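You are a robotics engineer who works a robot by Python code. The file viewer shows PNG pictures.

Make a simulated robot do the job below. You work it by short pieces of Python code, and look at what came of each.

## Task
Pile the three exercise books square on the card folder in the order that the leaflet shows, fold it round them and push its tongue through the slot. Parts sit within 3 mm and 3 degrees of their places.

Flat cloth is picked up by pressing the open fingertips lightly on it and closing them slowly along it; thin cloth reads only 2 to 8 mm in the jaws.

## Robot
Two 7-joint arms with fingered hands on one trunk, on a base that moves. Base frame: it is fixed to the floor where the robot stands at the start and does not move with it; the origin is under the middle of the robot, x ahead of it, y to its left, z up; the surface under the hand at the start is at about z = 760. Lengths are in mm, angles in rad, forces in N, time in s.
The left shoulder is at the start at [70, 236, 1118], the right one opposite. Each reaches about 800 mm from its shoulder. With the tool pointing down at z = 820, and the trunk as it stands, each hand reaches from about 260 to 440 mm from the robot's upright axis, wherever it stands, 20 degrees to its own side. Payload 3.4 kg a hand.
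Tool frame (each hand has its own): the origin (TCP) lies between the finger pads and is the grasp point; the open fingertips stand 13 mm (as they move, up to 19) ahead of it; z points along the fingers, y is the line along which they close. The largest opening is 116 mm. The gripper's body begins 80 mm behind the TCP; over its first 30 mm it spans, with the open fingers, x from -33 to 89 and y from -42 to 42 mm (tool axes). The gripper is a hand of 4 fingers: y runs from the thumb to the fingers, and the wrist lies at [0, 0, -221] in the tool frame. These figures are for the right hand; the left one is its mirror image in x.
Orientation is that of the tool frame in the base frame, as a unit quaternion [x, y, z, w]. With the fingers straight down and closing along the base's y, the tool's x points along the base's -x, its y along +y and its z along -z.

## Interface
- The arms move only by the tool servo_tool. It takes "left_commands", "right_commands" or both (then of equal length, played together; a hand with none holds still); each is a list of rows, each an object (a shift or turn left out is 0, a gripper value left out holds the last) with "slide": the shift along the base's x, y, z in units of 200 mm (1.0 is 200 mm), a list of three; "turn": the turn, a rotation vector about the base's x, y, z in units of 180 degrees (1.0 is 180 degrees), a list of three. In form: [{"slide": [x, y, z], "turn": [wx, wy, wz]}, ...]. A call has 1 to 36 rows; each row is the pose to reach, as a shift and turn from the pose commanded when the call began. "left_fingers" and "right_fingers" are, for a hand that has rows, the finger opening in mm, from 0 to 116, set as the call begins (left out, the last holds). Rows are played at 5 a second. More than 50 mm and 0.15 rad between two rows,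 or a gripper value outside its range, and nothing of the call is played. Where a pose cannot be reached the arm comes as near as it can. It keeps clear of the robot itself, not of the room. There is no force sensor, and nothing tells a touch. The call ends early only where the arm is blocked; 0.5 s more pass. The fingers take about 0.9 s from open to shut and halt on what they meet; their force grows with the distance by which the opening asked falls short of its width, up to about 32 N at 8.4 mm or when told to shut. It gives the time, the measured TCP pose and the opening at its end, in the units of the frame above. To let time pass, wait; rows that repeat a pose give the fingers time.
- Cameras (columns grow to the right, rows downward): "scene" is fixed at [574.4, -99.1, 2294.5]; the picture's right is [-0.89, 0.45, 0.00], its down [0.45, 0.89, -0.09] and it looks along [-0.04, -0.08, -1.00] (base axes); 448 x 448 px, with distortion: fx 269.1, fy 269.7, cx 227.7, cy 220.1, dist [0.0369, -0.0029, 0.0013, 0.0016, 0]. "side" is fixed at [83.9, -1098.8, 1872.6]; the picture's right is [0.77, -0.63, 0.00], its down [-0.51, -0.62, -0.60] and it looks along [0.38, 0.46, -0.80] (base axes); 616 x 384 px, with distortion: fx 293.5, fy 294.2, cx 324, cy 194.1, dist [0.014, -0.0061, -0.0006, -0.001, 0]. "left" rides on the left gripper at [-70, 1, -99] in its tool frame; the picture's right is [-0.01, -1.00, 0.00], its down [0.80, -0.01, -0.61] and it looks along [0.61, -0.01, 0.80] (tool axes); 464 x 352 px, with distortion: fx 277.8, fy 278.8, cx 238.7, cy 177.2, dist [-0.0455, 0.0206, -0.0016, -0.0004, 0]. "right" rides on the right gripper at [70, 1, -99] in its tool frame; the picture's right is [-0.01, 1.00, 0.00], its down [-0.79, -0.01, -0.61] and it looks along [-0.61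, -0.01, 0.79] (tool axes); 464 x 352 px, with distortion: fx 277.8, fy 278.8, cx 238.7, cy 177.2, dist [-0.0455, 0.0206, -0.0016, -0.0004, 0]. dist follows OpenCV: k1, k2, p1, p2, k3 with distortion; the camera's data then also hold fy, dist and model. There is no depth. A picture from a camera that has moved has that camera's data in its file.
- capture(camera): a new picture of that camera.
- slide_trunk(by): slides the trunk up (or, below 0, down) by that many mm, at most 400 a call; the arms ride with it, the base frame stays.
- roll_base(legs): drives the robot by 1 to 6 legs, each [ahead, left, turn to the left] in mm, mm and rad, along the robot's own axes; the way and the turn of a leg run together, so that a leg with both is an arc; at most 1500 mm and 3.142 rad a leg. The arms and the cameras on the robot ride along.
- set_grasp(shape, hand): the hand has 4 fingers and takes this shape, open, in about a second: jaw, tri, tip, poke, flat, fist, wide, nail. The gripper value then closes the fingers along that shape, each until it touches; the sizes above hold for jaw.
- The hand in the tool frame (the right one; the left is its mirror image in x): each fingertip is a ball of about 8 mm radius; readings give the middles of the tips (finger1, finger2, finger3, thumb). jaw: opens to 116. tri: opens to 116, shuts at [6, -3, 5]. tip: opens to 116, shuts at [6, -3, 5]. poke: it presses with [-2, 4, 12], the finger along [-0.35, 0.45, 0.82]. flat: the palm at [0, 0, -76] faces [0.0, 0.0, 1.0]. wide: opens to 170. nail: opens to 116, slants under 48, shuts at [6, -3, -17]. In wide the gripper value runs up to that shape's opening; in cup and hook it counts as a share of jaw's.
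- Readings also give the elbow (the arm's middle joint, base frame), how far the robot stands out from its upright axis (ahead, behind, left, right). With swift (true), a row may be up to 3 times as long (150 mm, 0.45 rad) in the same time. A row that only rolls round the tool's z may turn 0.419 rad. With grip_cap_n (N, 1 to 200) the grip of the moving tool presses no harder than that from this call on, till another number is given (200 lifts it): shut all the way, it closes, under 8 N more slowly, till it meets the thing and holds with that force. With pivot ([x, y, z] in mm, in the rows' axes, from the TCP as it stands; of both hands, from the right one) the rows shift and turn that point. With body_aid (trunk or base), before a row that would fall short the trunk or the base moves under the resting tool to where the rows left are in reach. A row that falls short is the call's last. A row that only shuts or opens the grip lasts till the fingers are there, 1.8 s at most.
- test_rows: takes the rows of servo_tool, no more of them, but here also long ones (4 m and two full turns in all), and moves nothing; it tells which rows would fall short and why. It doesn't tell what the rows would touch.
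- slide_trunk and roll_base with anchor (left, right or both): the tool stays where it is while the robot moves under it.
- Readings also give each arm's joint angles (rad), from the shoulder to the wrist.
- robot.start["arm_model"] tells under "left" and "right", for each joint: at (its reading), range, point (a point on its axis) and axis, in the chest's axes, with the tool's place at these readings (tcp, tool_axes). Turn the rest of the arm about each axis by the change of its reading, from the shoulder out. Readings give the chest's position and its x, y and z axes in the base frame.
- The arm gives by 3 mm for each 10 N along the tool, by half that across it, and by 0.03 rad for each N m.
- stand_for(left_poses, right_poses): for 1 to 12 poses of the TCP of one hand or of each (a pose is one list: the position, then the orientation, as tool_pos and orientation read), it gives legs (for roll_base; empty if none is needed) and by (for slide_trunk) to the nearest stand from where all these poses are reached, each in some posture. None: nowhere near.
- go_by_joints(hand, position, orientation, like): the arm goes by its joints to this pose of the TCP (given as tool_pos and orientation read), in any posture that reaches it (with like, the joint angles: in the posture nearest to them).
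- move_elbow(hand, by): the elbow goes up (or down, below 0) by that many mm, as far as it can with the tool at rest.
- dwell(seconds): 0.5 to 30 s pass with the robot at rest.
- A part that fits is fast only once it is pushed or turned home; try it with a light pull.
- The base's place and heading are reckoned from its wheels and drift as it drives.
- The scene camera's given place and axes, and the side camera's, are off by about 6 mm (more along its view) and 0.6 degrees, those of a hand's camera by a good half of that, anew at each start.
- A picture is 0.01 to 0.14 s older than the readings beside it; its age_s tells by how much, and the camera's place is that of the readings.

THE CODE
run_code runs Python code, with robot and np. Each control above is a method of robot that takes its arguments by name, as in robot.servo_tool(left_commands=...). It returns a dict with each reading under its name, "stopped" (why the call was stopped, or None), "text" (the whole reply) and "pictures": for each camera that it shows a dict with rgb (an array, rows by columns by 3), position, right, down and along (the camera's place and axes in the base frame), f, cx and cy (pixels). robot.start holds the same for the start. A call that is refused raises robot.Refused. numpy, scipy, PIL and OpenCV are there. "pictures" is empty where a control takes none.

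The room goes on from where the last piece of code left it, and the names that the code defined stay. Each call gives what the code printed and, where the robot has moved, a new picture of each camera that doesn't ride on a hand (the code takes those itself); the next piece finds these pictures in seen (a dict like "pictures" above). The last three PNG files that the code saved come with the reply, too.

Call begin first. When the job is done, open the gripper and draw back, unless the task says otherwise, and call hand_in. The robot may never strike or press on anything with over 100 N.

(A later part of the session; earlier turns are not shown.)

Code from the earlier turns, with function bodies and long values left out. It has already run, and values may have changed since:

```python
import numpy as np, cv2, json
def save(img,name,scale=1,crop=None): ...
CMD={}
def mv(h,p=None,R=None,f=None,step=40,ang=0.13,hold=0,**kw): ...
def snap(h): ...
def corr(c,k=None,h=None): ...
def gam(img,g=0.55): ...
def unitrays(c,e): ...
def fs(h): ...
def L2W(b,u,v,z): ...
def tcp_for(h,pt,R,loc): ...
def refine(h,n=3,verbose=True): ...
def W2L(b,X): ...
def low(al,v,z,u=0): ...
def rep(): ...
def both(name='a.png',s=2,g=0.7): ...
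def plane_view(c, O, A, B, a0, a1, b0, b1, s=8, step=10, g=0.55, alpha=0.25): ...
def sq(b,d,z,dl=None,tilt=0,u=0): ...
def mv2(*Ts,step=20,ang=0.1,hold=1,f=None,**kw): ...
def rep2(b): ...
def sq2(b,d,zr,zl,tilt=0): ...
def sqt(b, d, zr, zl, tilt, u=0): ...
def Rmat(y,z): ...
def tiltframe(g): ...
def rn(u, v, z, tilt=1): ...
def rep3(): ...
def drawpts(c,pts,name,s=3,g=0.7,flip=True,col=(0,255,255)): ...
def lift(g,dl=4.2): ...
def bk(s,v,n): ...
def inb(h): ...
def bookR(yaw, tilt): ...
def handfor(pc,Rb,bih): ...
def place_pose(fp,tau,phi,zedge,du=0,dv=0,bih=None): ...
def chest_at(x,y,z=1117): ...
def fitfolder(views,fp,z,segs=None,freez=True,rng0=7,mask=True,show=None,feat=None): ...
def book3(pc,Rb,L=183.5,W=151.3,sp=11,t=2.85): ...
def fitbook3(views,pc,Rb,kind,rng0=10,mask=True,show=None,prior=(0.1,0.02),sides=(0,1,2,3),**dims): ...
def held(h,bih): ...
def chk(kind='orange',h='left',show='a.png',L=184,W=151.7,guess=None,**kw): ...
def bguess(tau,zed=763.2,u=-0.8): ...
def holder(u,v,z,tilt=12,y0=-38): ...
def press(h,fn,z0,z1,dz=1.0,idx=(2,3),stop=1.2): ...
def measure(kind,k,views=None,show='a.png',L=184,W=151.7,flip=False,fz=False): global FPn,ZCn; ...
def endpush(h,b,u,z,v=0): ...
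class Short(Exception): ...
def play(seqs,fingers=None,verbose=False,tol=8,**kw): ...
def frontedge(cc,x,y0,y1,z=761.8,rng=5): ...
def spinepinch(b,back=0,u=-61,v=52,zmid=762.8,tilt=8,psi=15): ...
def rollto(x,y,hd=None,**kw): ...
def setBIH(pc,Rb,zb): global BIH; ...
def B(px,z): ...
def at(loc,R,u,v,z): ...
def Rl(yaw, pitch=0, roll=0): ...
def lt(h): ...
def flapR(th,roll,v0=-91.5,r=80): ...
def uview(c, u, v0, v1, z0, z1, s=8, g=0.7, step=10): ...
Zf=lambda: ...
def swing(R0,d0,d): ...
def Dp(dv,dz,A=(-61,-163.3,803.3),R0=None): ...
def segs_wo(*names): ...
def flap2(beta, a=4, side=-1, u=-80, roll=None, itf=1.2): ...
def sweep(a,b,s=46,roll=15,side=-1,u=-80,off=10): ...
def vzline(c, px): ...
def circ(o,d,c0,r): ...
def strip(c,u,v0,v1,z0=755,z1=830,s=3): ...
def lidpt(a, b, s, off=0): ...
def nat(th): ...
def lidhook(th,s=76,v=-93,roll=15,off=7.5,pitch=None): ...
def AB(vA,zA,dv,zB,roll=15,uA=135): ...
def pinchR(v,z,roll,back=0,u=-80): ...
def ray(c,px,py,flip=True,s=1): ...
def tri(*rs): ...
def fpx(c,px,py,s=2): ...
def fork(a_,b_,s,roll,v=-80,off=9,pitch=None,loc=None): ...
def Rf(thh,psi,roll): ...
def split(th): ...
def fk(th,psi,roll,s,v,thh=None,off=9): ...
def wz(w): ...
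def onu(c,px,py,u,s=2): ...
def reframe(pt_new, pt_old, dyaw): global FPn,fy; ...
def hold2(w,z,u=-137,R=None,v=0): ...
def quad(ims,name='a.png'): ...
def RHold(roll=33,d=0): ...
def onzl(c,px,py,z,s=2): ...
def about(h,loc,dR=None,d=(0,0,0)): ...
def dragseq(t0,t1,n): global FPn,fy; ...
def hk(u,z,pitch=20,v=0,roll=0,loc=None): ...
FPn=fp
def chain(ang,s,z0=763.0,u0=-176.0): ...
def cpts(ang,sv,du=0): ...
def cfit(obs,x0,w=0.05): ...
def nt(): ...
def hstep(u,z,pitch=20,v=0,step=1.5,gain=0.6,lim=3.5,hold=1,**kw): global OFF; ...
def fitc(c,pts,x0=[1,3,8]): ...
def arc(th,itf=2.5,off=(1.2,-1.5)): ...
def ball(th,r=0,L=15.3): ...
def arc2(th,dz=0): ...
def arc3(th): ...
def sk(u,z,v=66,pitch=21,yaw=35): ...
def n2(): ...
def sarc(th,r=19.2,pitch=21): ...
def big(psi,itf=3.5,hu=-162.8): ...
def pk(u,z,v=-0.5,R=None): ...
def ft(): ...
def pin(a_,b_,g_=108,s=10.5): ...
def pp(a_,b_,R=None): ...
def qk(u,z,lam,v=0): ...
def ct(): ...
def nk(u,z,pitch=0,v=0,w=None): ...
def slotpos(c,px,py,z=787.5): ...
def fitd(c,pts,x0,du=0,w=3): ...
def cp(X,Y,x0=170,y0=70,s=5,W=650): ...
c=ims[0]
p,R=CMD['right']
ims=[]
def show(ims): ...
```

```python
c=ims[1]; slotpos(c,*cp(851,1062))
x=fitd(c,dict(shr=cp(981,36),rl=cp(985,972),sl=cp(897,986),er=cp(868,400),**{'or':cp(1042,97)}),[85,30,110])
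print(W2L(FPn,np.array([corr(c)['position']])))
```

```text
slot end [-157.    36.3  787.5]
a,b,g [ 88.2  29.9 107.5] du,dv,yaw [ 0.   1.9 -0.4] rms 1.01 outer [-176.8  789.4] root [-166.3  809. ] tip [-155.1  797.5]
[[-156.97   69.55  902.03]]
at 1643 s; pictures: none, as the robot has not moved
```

```python
def ck(u,z,p,v=4.5): return at([0,0,5],Rl(90,p,0),u,v,z)
ims=[]
for u,z,p in [(-159.5,797,-6),(-158,795.8,-9)]:
    mv('left',*ck(u,z,p),step=1,ang=0.03,tol=14); lt('left'); ims.append(snap('left'))
show(ims)
```

```text
left tips(u,v,z) [[-175.0, 23.1, 802.9], [-174.6, -14.8, 802.5], [-148.4, -14.3, 800.0], [-146.9, 22.9, 799.0]] w 17.0 err [-1.1 -0.3  3. ]
left tips(u,v,z) [[-174.2, 24.2, 802.4], [-174.1, -13.8, 801.5], [-147.7, -13.7, 797.3], [-146.1, 23.5, 796.4]] w 17.2 err [-1.9  0.2  2.2]
at 1645 s; pictures: scene, side, a.png
```

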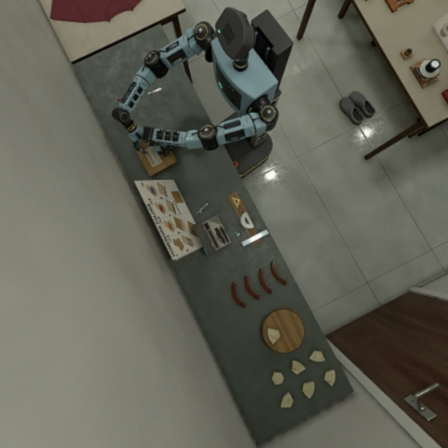

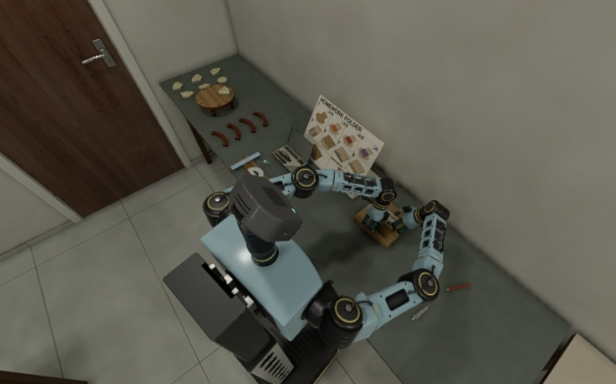

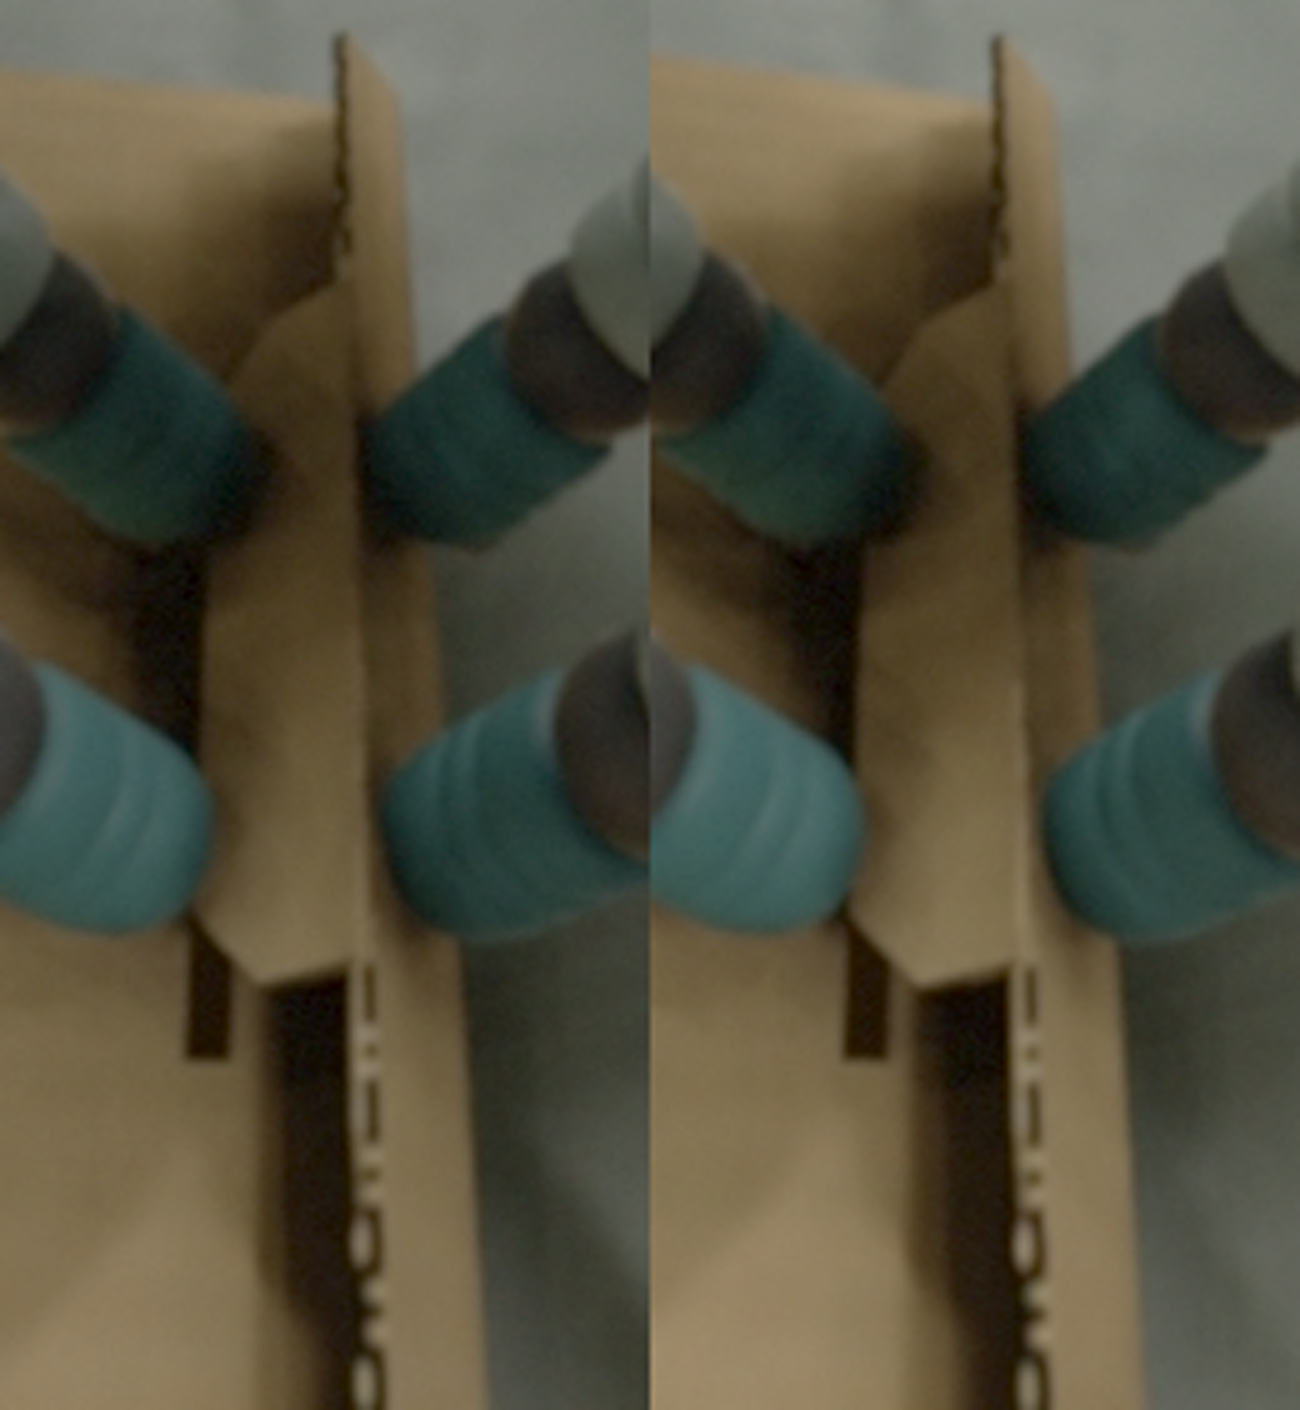

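```python
c=ims[1]; slotpos(c,*cp(865,1059))
x=fitd(c,dict(shr=cp(997,35),rl=cp(1011,970),sl=cp(920,989),el=cp(850,918),er=cp(884,385),**{'or':cp(1054,95)}),[85,30,110])
print(W2L(FPn,np.array([corr(c)['position']]))); lt('right')
```

```text
slot end [-156.    35.1  787.5]
a,b,g [ 90.   32.  105.8] du,dv,yaw [-0.   0.3 -0.5] rms 1.14 outer [-176.   789.4] root [-164.2  808.2] tip [-153.5  796.4]
[[-143.29   67.74  899.51]]
right tips(u,v,z) [[-95.2, -67.2, 793.8], [-102.0, -35.6, 814.3], [-47.7, -24.5, 814.5], [-40.8, -54.2, 793.8]] w 40.6 err [-1.2 -0.2  6.5]
at 1645 s; pictures: none, as the robot has not moved
```

```python
ims=[]
for capn in [4.5,6]:
    mv('left',None,None,f=8,hold=3,tol=14,grip_cap_n=capn); lt('left'); ims.append(snap('left'))
show(ims)
```

```text
left tips(u,v,z) [[-173.9, 23.5, 800.9], [-173.6, -14.3, 800.2], [-148.7, -14.2, 798.4], [-146.6, 23.5, 796.9]] w 15.9 err [-1.8  0.   2. ]
left tips(u,v,z) [[-173.0, 23.4, 801.7], [-172.6, -14.6, 801.2], [-149.3, -13.8, 798.6], [-147.6, 23.7, 797.6]] w 17.0 err [-1.9 -0.1  1.9]
at 1649 s; pictures: scene, side, a.png
```

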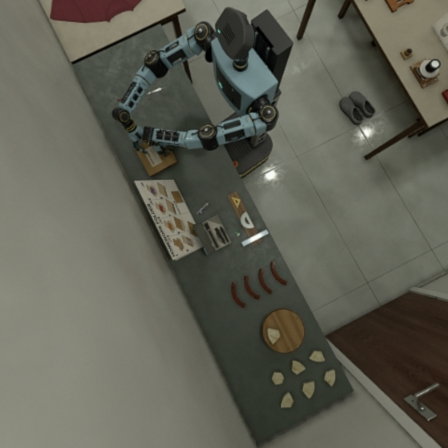

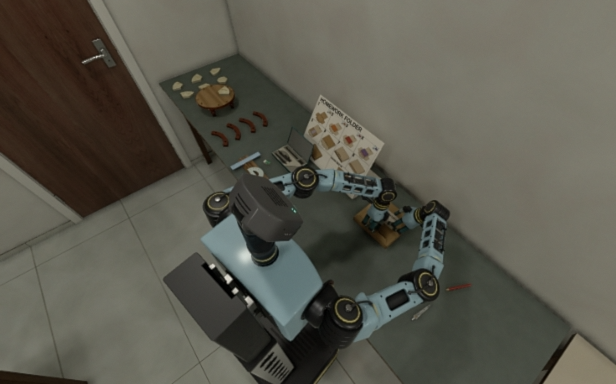

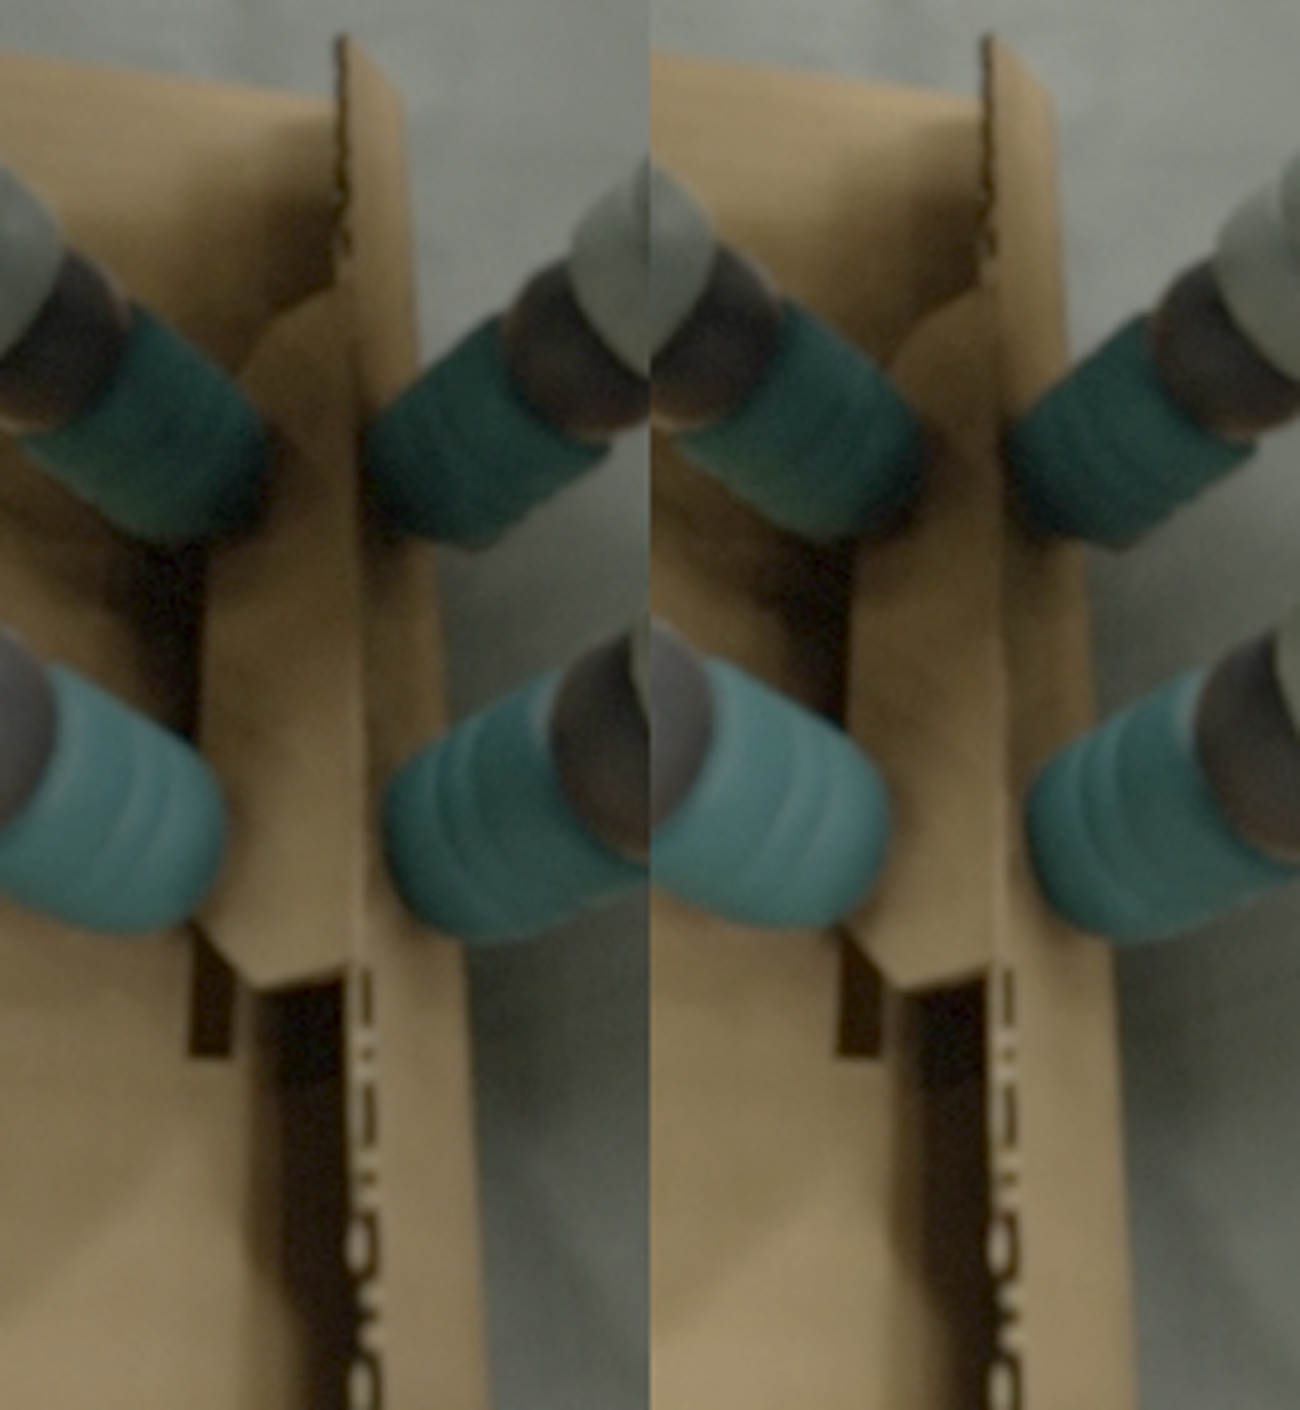

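```python
c=ims[1]; slotpos(c,*cp(859,1057))
x=fitd(c,dict(shr=cp(987,34),rl=cp(992,972),sl=cp(903,992),el=cp(842,925),er=cp(880,392),**{'or':cp(1050,93)}),[85,30,110])
ims=[]
for u,z,p in [(-156.5,794.8,-10),(-155,793.8,-11)]:
    mv('left',*ck(u,z,p),step=1,ang=0.03,tol=14); lt('left'); ims.append(snap('left'))
show(ims)
```

```text
slot end [-155.5   34.9  787.5]
a,b,g [ 92.2  31.2 109.2] du,dv,yaw [-0.   0.3 -0.6] rms 1.09 outer [-175.   789.4] root [-162.8  807.9] tip [-153.1  795.2]
left tips(u,v,z) [[-171.5, 23.2, 802.0], [-171.1, -14.8, 801.6], [-147.9, -14.0, 798.6], [-146.2, 23.5, 797.5]] w 16.6 err [-1.9 -0.3  3. ]
left tips(u,v,z) [[-169.0, 23.6, 801.9], [-168.6, -14.4, 801.5], [-145.4, -13.6, 798.0], [-143.8, 23.9, 796.8]] w 16.6 err [-1.   0.2  3.6]
at 1653 s; pictures: scene, side, a.png
```

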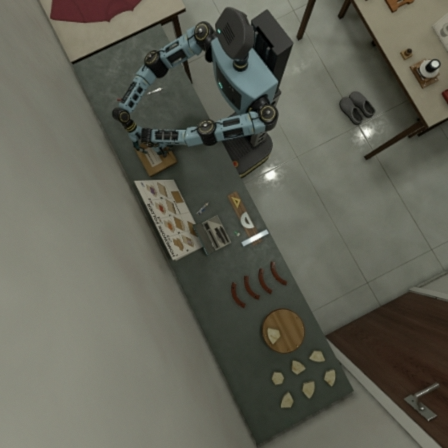

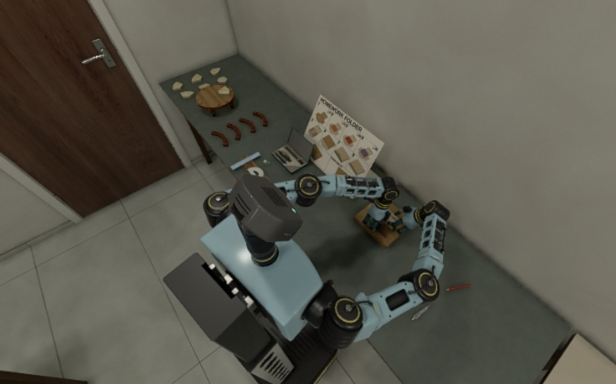

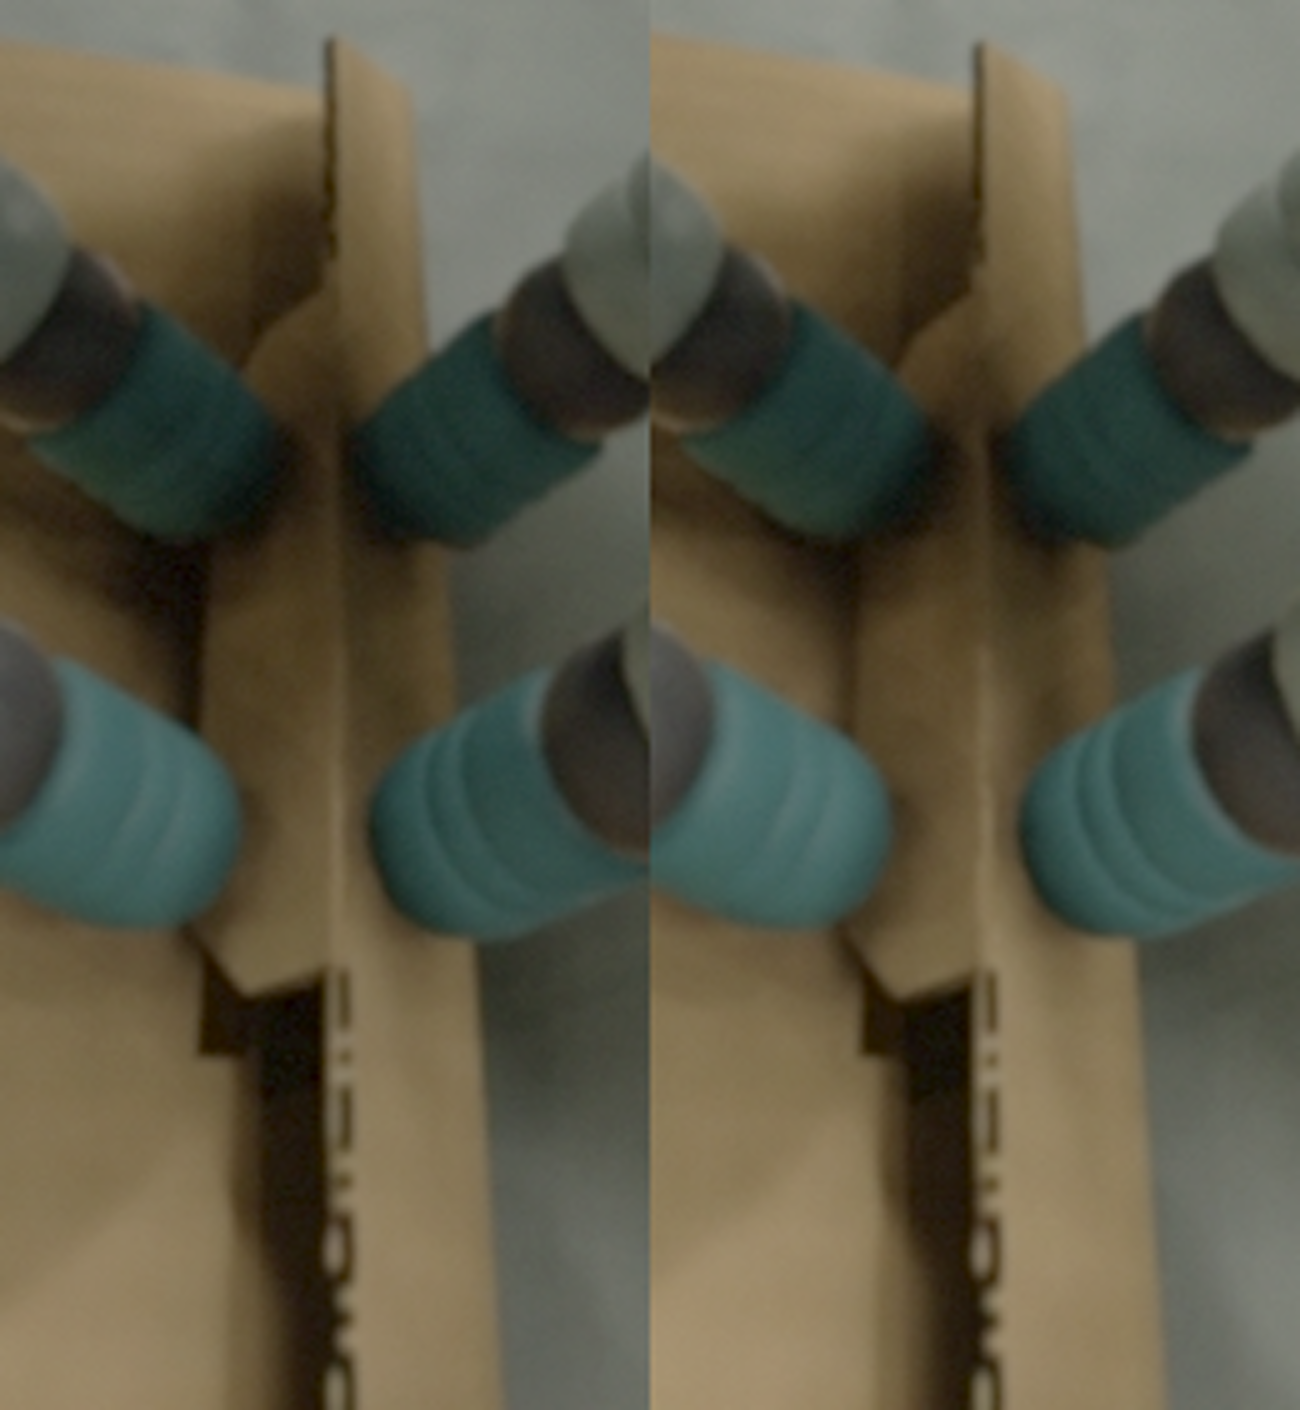

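```python
c=ims[1]; slotpos(c,*cp(882,1054))
x=fitd(c,dict(shr=cp(978,41),rl=cp(976,977),sl=cp(899,1004),el=cp(846,935),**{'or':cp(1062,90)}),[85,30,110],du=2.5)
lt('right')
b=snap('right'); save(np.hstack([cv2.resize(gam(b['rgb'][::-1,::-1][110:250,0:160],0.55),None,fx=5,fy=5,interpolation=cv2.INTER_CUBIC),cv2.resize(gam(c['rgb'][::-1,::-1][170:310,180:260],0.45),None,fx=5,fy=5,interpolation=cv2.INTER_CUBIC)]),'a.png',1)
```

```text
slot end [-153.6   35.5  787.5]
a,b,g [ 88.3  50.3 103.6] du,dv,yaw [ 2.5  0.7 -0.3] rms 0.98 outer [-176.8  789.4] root [-160.1  804.1] tip [-152.7  789.9]
right tips(u,v,z) [[-95.0, -66.4, 794.6], [-100.7, -33.8, 813.9], [-46.4, -22.9, 814.4], [-39.5, -54.0, 793.3]] w 40.6 err [0.  1.6 6.2]
at 1655 s; pictures: a.png
```

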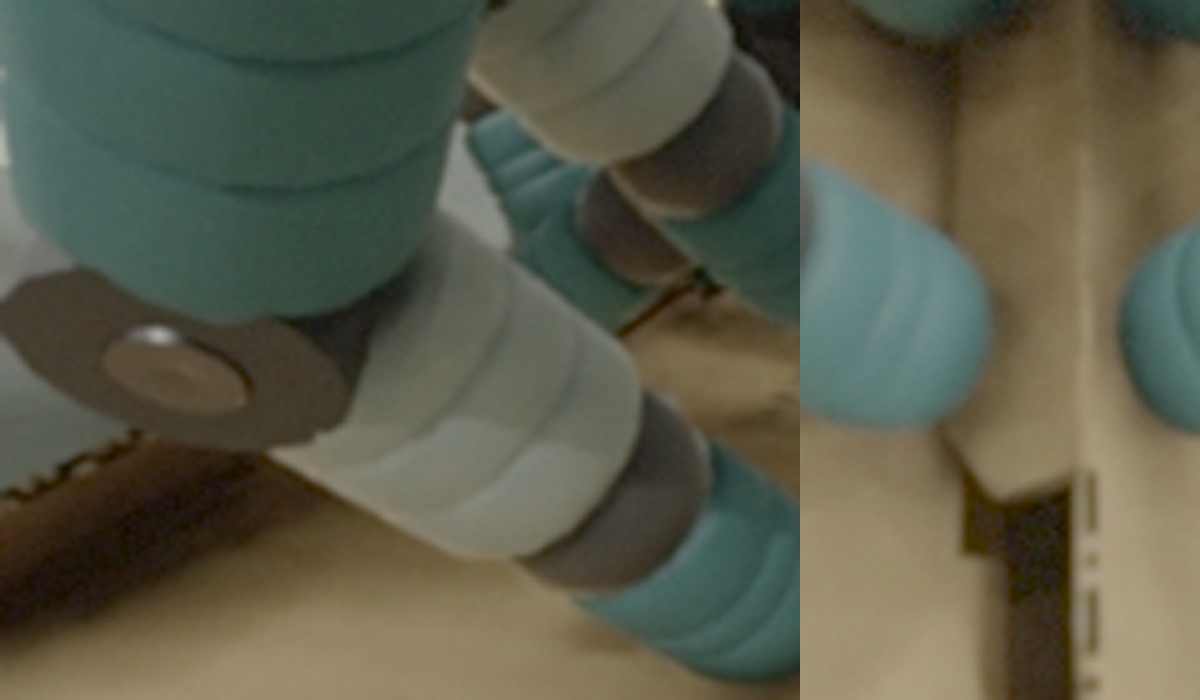

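```python
ims=[]
mv('left',None,None,f=5,hold=3,tol=14,grip_cap_n=8); lt('left'); ims.append(snap('left'))
mv('left',*ck(-157.5,793.3,-11),step=0.8,ang=0.03,tol=14); lt('left'); ims.append(snap('left'))
def show(ims): save(gam(np.hstack([k['rgb'][::-1,::-1][70:352,170:300] for k in ims]),0.5),'a.png',5)
show(ims)
```

```text
left tips(u,v,z) [[-167.6, 23.3, 800.3], [-167.6, -15.1, 800.9], [-147.4, -14.5, 797.8], [-144.2, 23.3, 795.5]] w 16.5 err [-1.3 -0.4  2.3]
left tips(u,v,z) [[-167.9, 21.4, 799.7], [-168.8, -16.3, 799.8], [-146.6, -15.9, 796.1], [-145.3, 22.2, 795.3]] w 16.0 err [ 0.1 -1.4  2.6]
at 1664 s; pictures: scene, side, a.png
```

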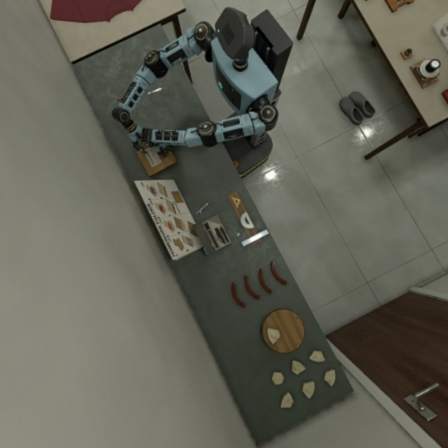

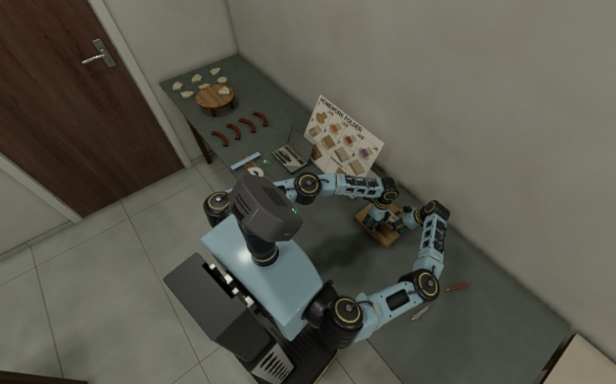

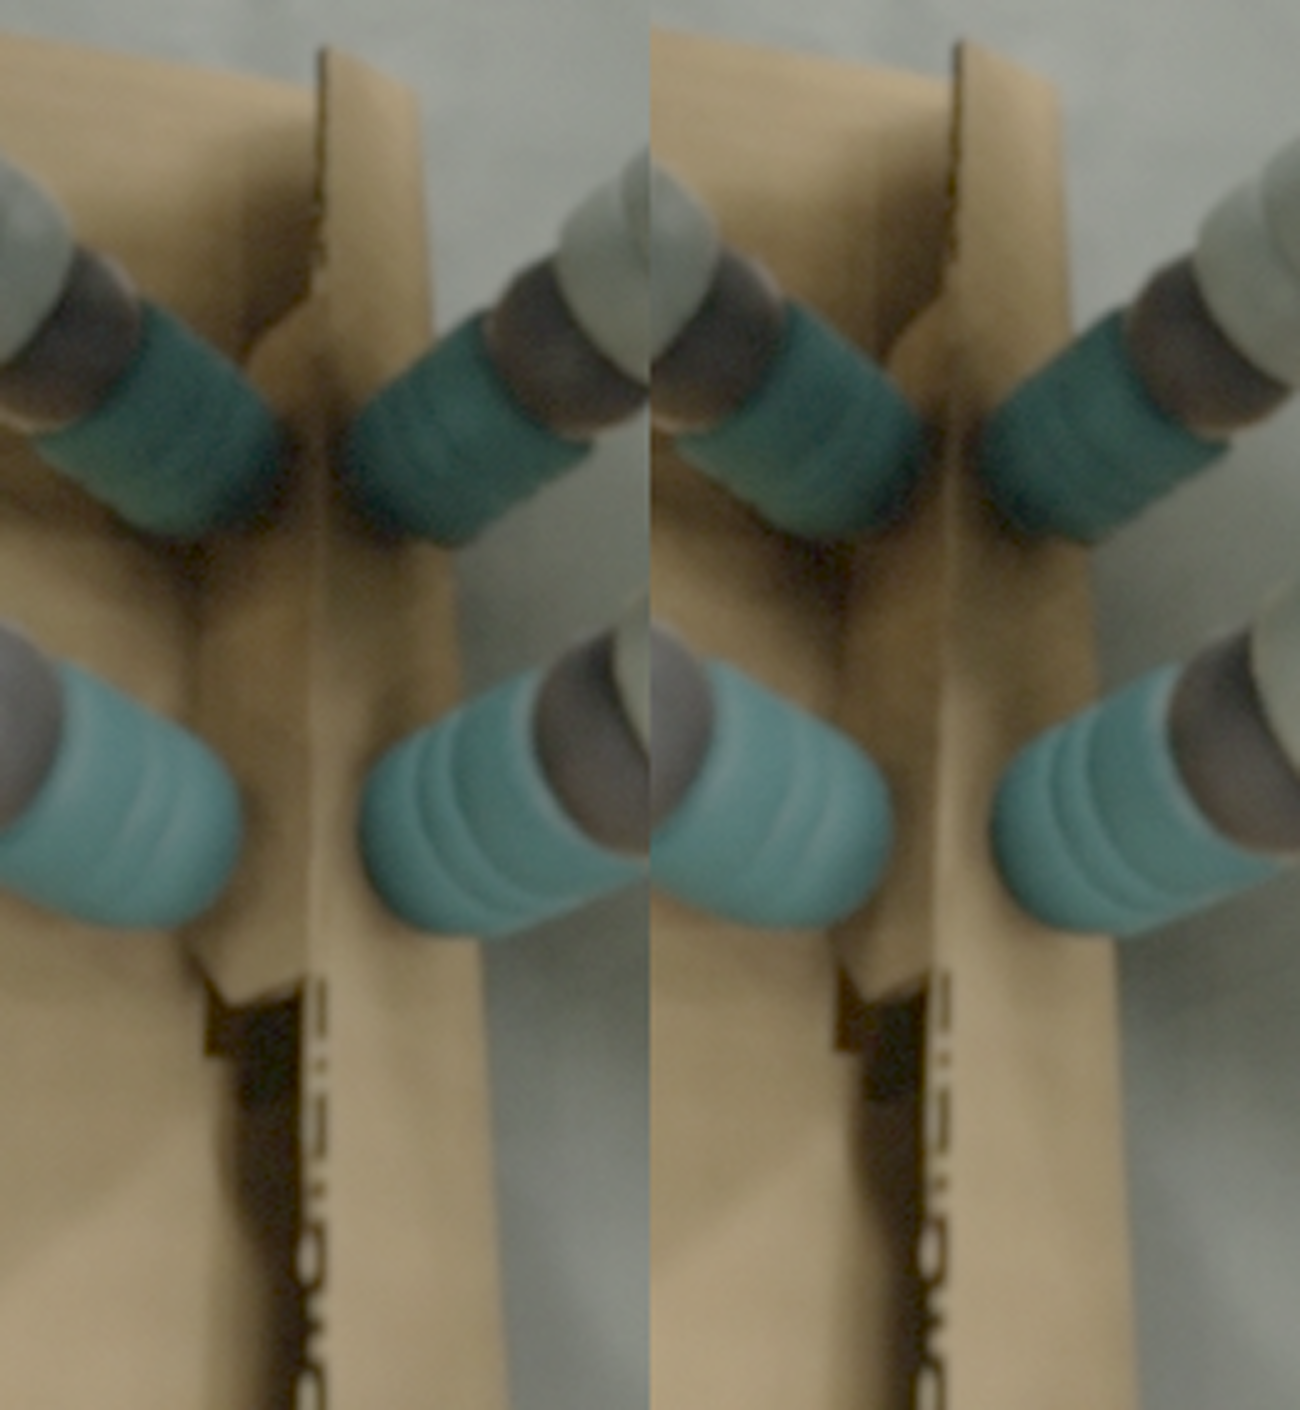

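```python
ims=[]
mv('left',*ck(-159.2,793.3,-11),step=0.8,ang=0.03,tol=14); lt('left'); ims.append(snap('left'))
mv('left',*ck(-160.5,793.3,-11),step=0.8,ang=0.03,tol=14); lt('left'); ims.append(snap('left'))
show(ims)
```

```text
left tips(u,v,z) [[-169.8, 22.5, 799.3], [-168.7, -16.0, 800.9], [-149.1, -15.4, 795.7], [-147.8, 22.7, 794.9]] w 16.1 err [-0.7 -1.   2.2]
left tips(u,v,z) [[-170.2, 22.7, 799.5], [-169.8, -15.6, 800.9], [-149.6, -14.1, 797.4], [-149.0, 23.1, 794.9]] w 16.1 err [-0.6 -0.6  2.2]
at 1666 s; pictures: scene, side, a.png
```

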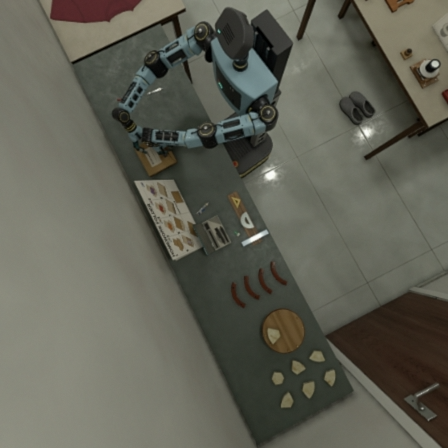

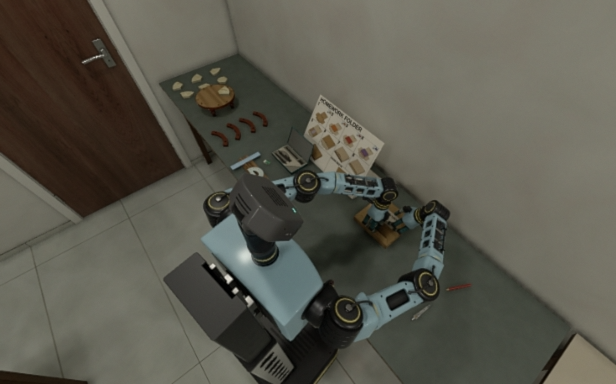

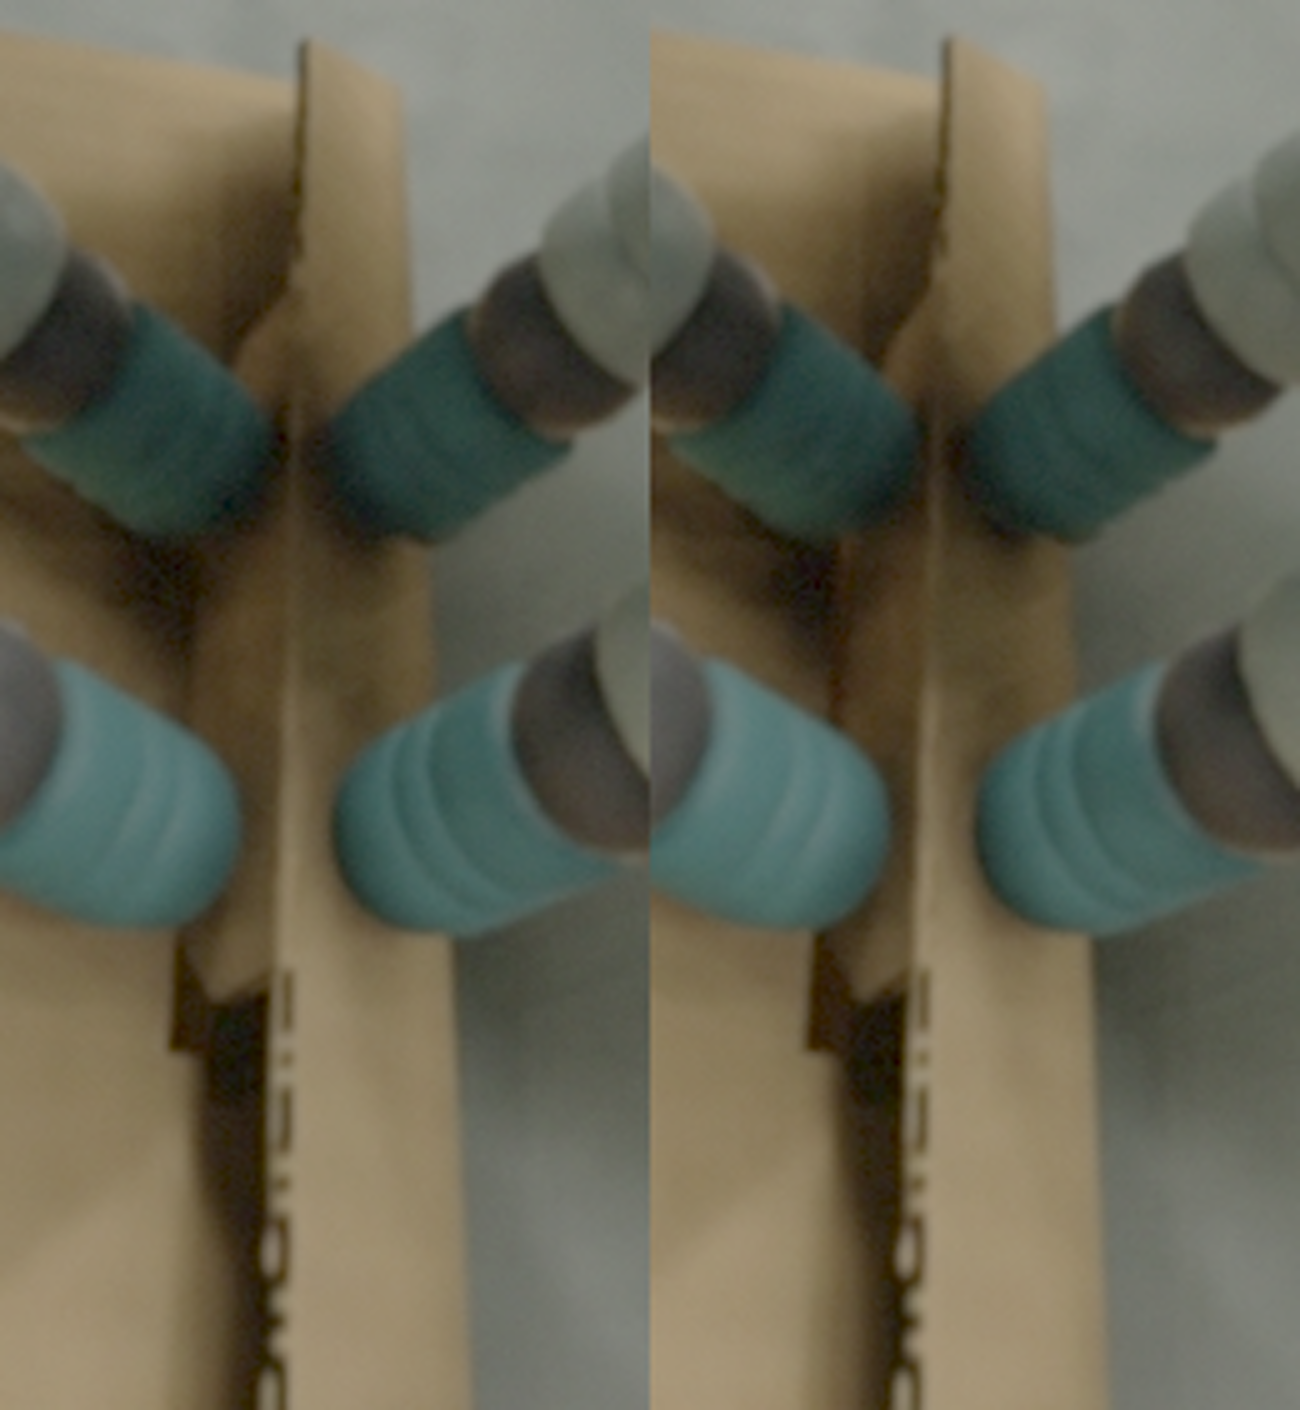

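```python
c=ims[1]; slotpos(c,*cp(826,1051))
x=fitd(c,dict(shr=cp(946,38),rl=cp(912,975),sl=cp(862,1004),el=cp(832,945),**{'or':cp(1044,88)}),[85,50,110],du=1.5)
ims=[]
for u,z,p in [(-159.3,792.8,-7),(-158,792.6,-2)]:
    mv('left',*ck(u,z,p),step=0.8,ang=0.03,tol=14); lt('left'); ims.append(snap('left'))
show(ims)
```

```text
slot end [-153.8   35.6  787.5]
a,b,g [ 88.7  51.7 115.4] du,dv,yaw [ 1.5  0.7 -0.7] rms 0.83 outer [-176.6  789.4] root [-159.4  803.5] tip [-155.5  788. ]
left tips(u,v,z) [[-170.3, 22.9, 799.1], [-170.0, -15.4, 800.5], [-149.4, -15.6, 795.7], [-148.8, 23.3, 796.1]] w 16.1 err [-1.7 -0.5  2.9]
left tips(u,v,z) [[-169.3, 22.6, 799.5], [-169.2, -16.0, 801.6], [-148.3, -16.3, 798.5], [-147.5, 22.6, 798.9]] w 16.6 err [-1.7 -1.1  5. ]
at 1668 s; pictures: scene, side, a.png
```

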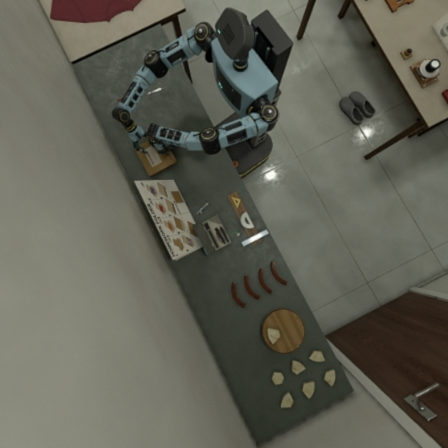

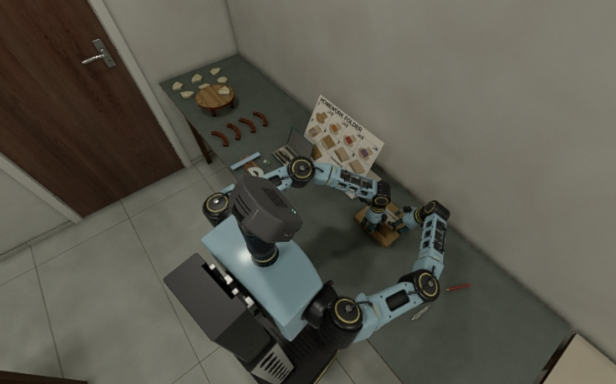

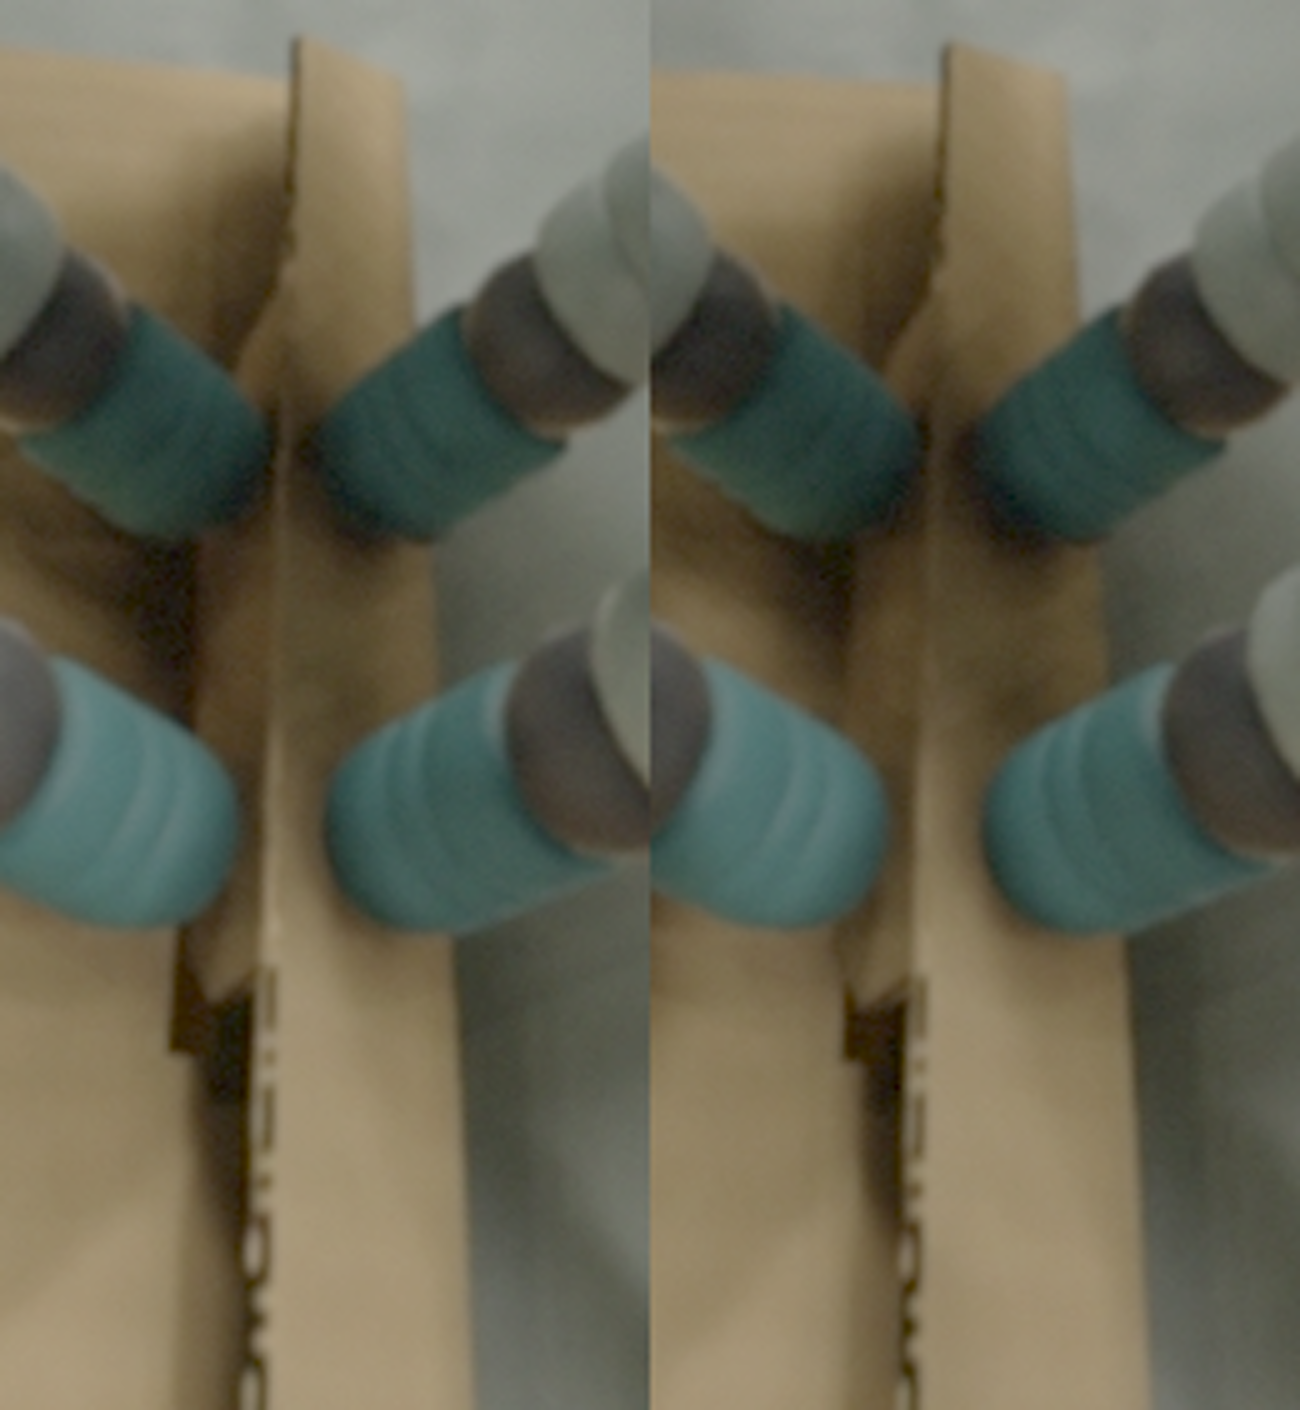

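```python
c=ims[1]; slotpos(c,*cp(864,1060))
x=fitd(c,dict(shr=cp(947,42),rl=cp(912,982),sl=cp(862,1014),el=cp(832,950),**{'or':cp(1065,74)}),[85,50,110],du=1.5)
ims=[]
for u,z,p in [(-159.8,793.8,-8),(-160.3,793.5,-13)]:
    mv('left',*ck(u,z,p),step=0.8,ang=0.03,tol=14); lt('left'); ims.append(snap('left'))
show(ims)
```

```text
slot end [-152.1   35.1  787.5]
a,b,g [ 93.2  47.6 106.1] du,dv,yaw [ 1.5  0.3 -0.8] rms 0.83 outer [-174.5  789.4] root [-157.3  803.4] tip [-151.   788.7]
left tips(u,v,z) [[-170.3, 22.2, 801.4], [-169.5, -15.8, 802.5], [-149.0, -16.0, 797.4], [-148.4, 22.9, 797.8]] w 15.7 err [-0.8 -0.8  3.8]
left tips(u,v,z) [[-169.9, 21.8, 801.5], [-169.6, -15.5, 801.3], [-148.8, -14.9, 798.0], [-148.1, 22.6, 796.2]] w 15.7 err [ 0.1 -1.   3.7]
at 1671 s; pictures: scene, side, a.png
```

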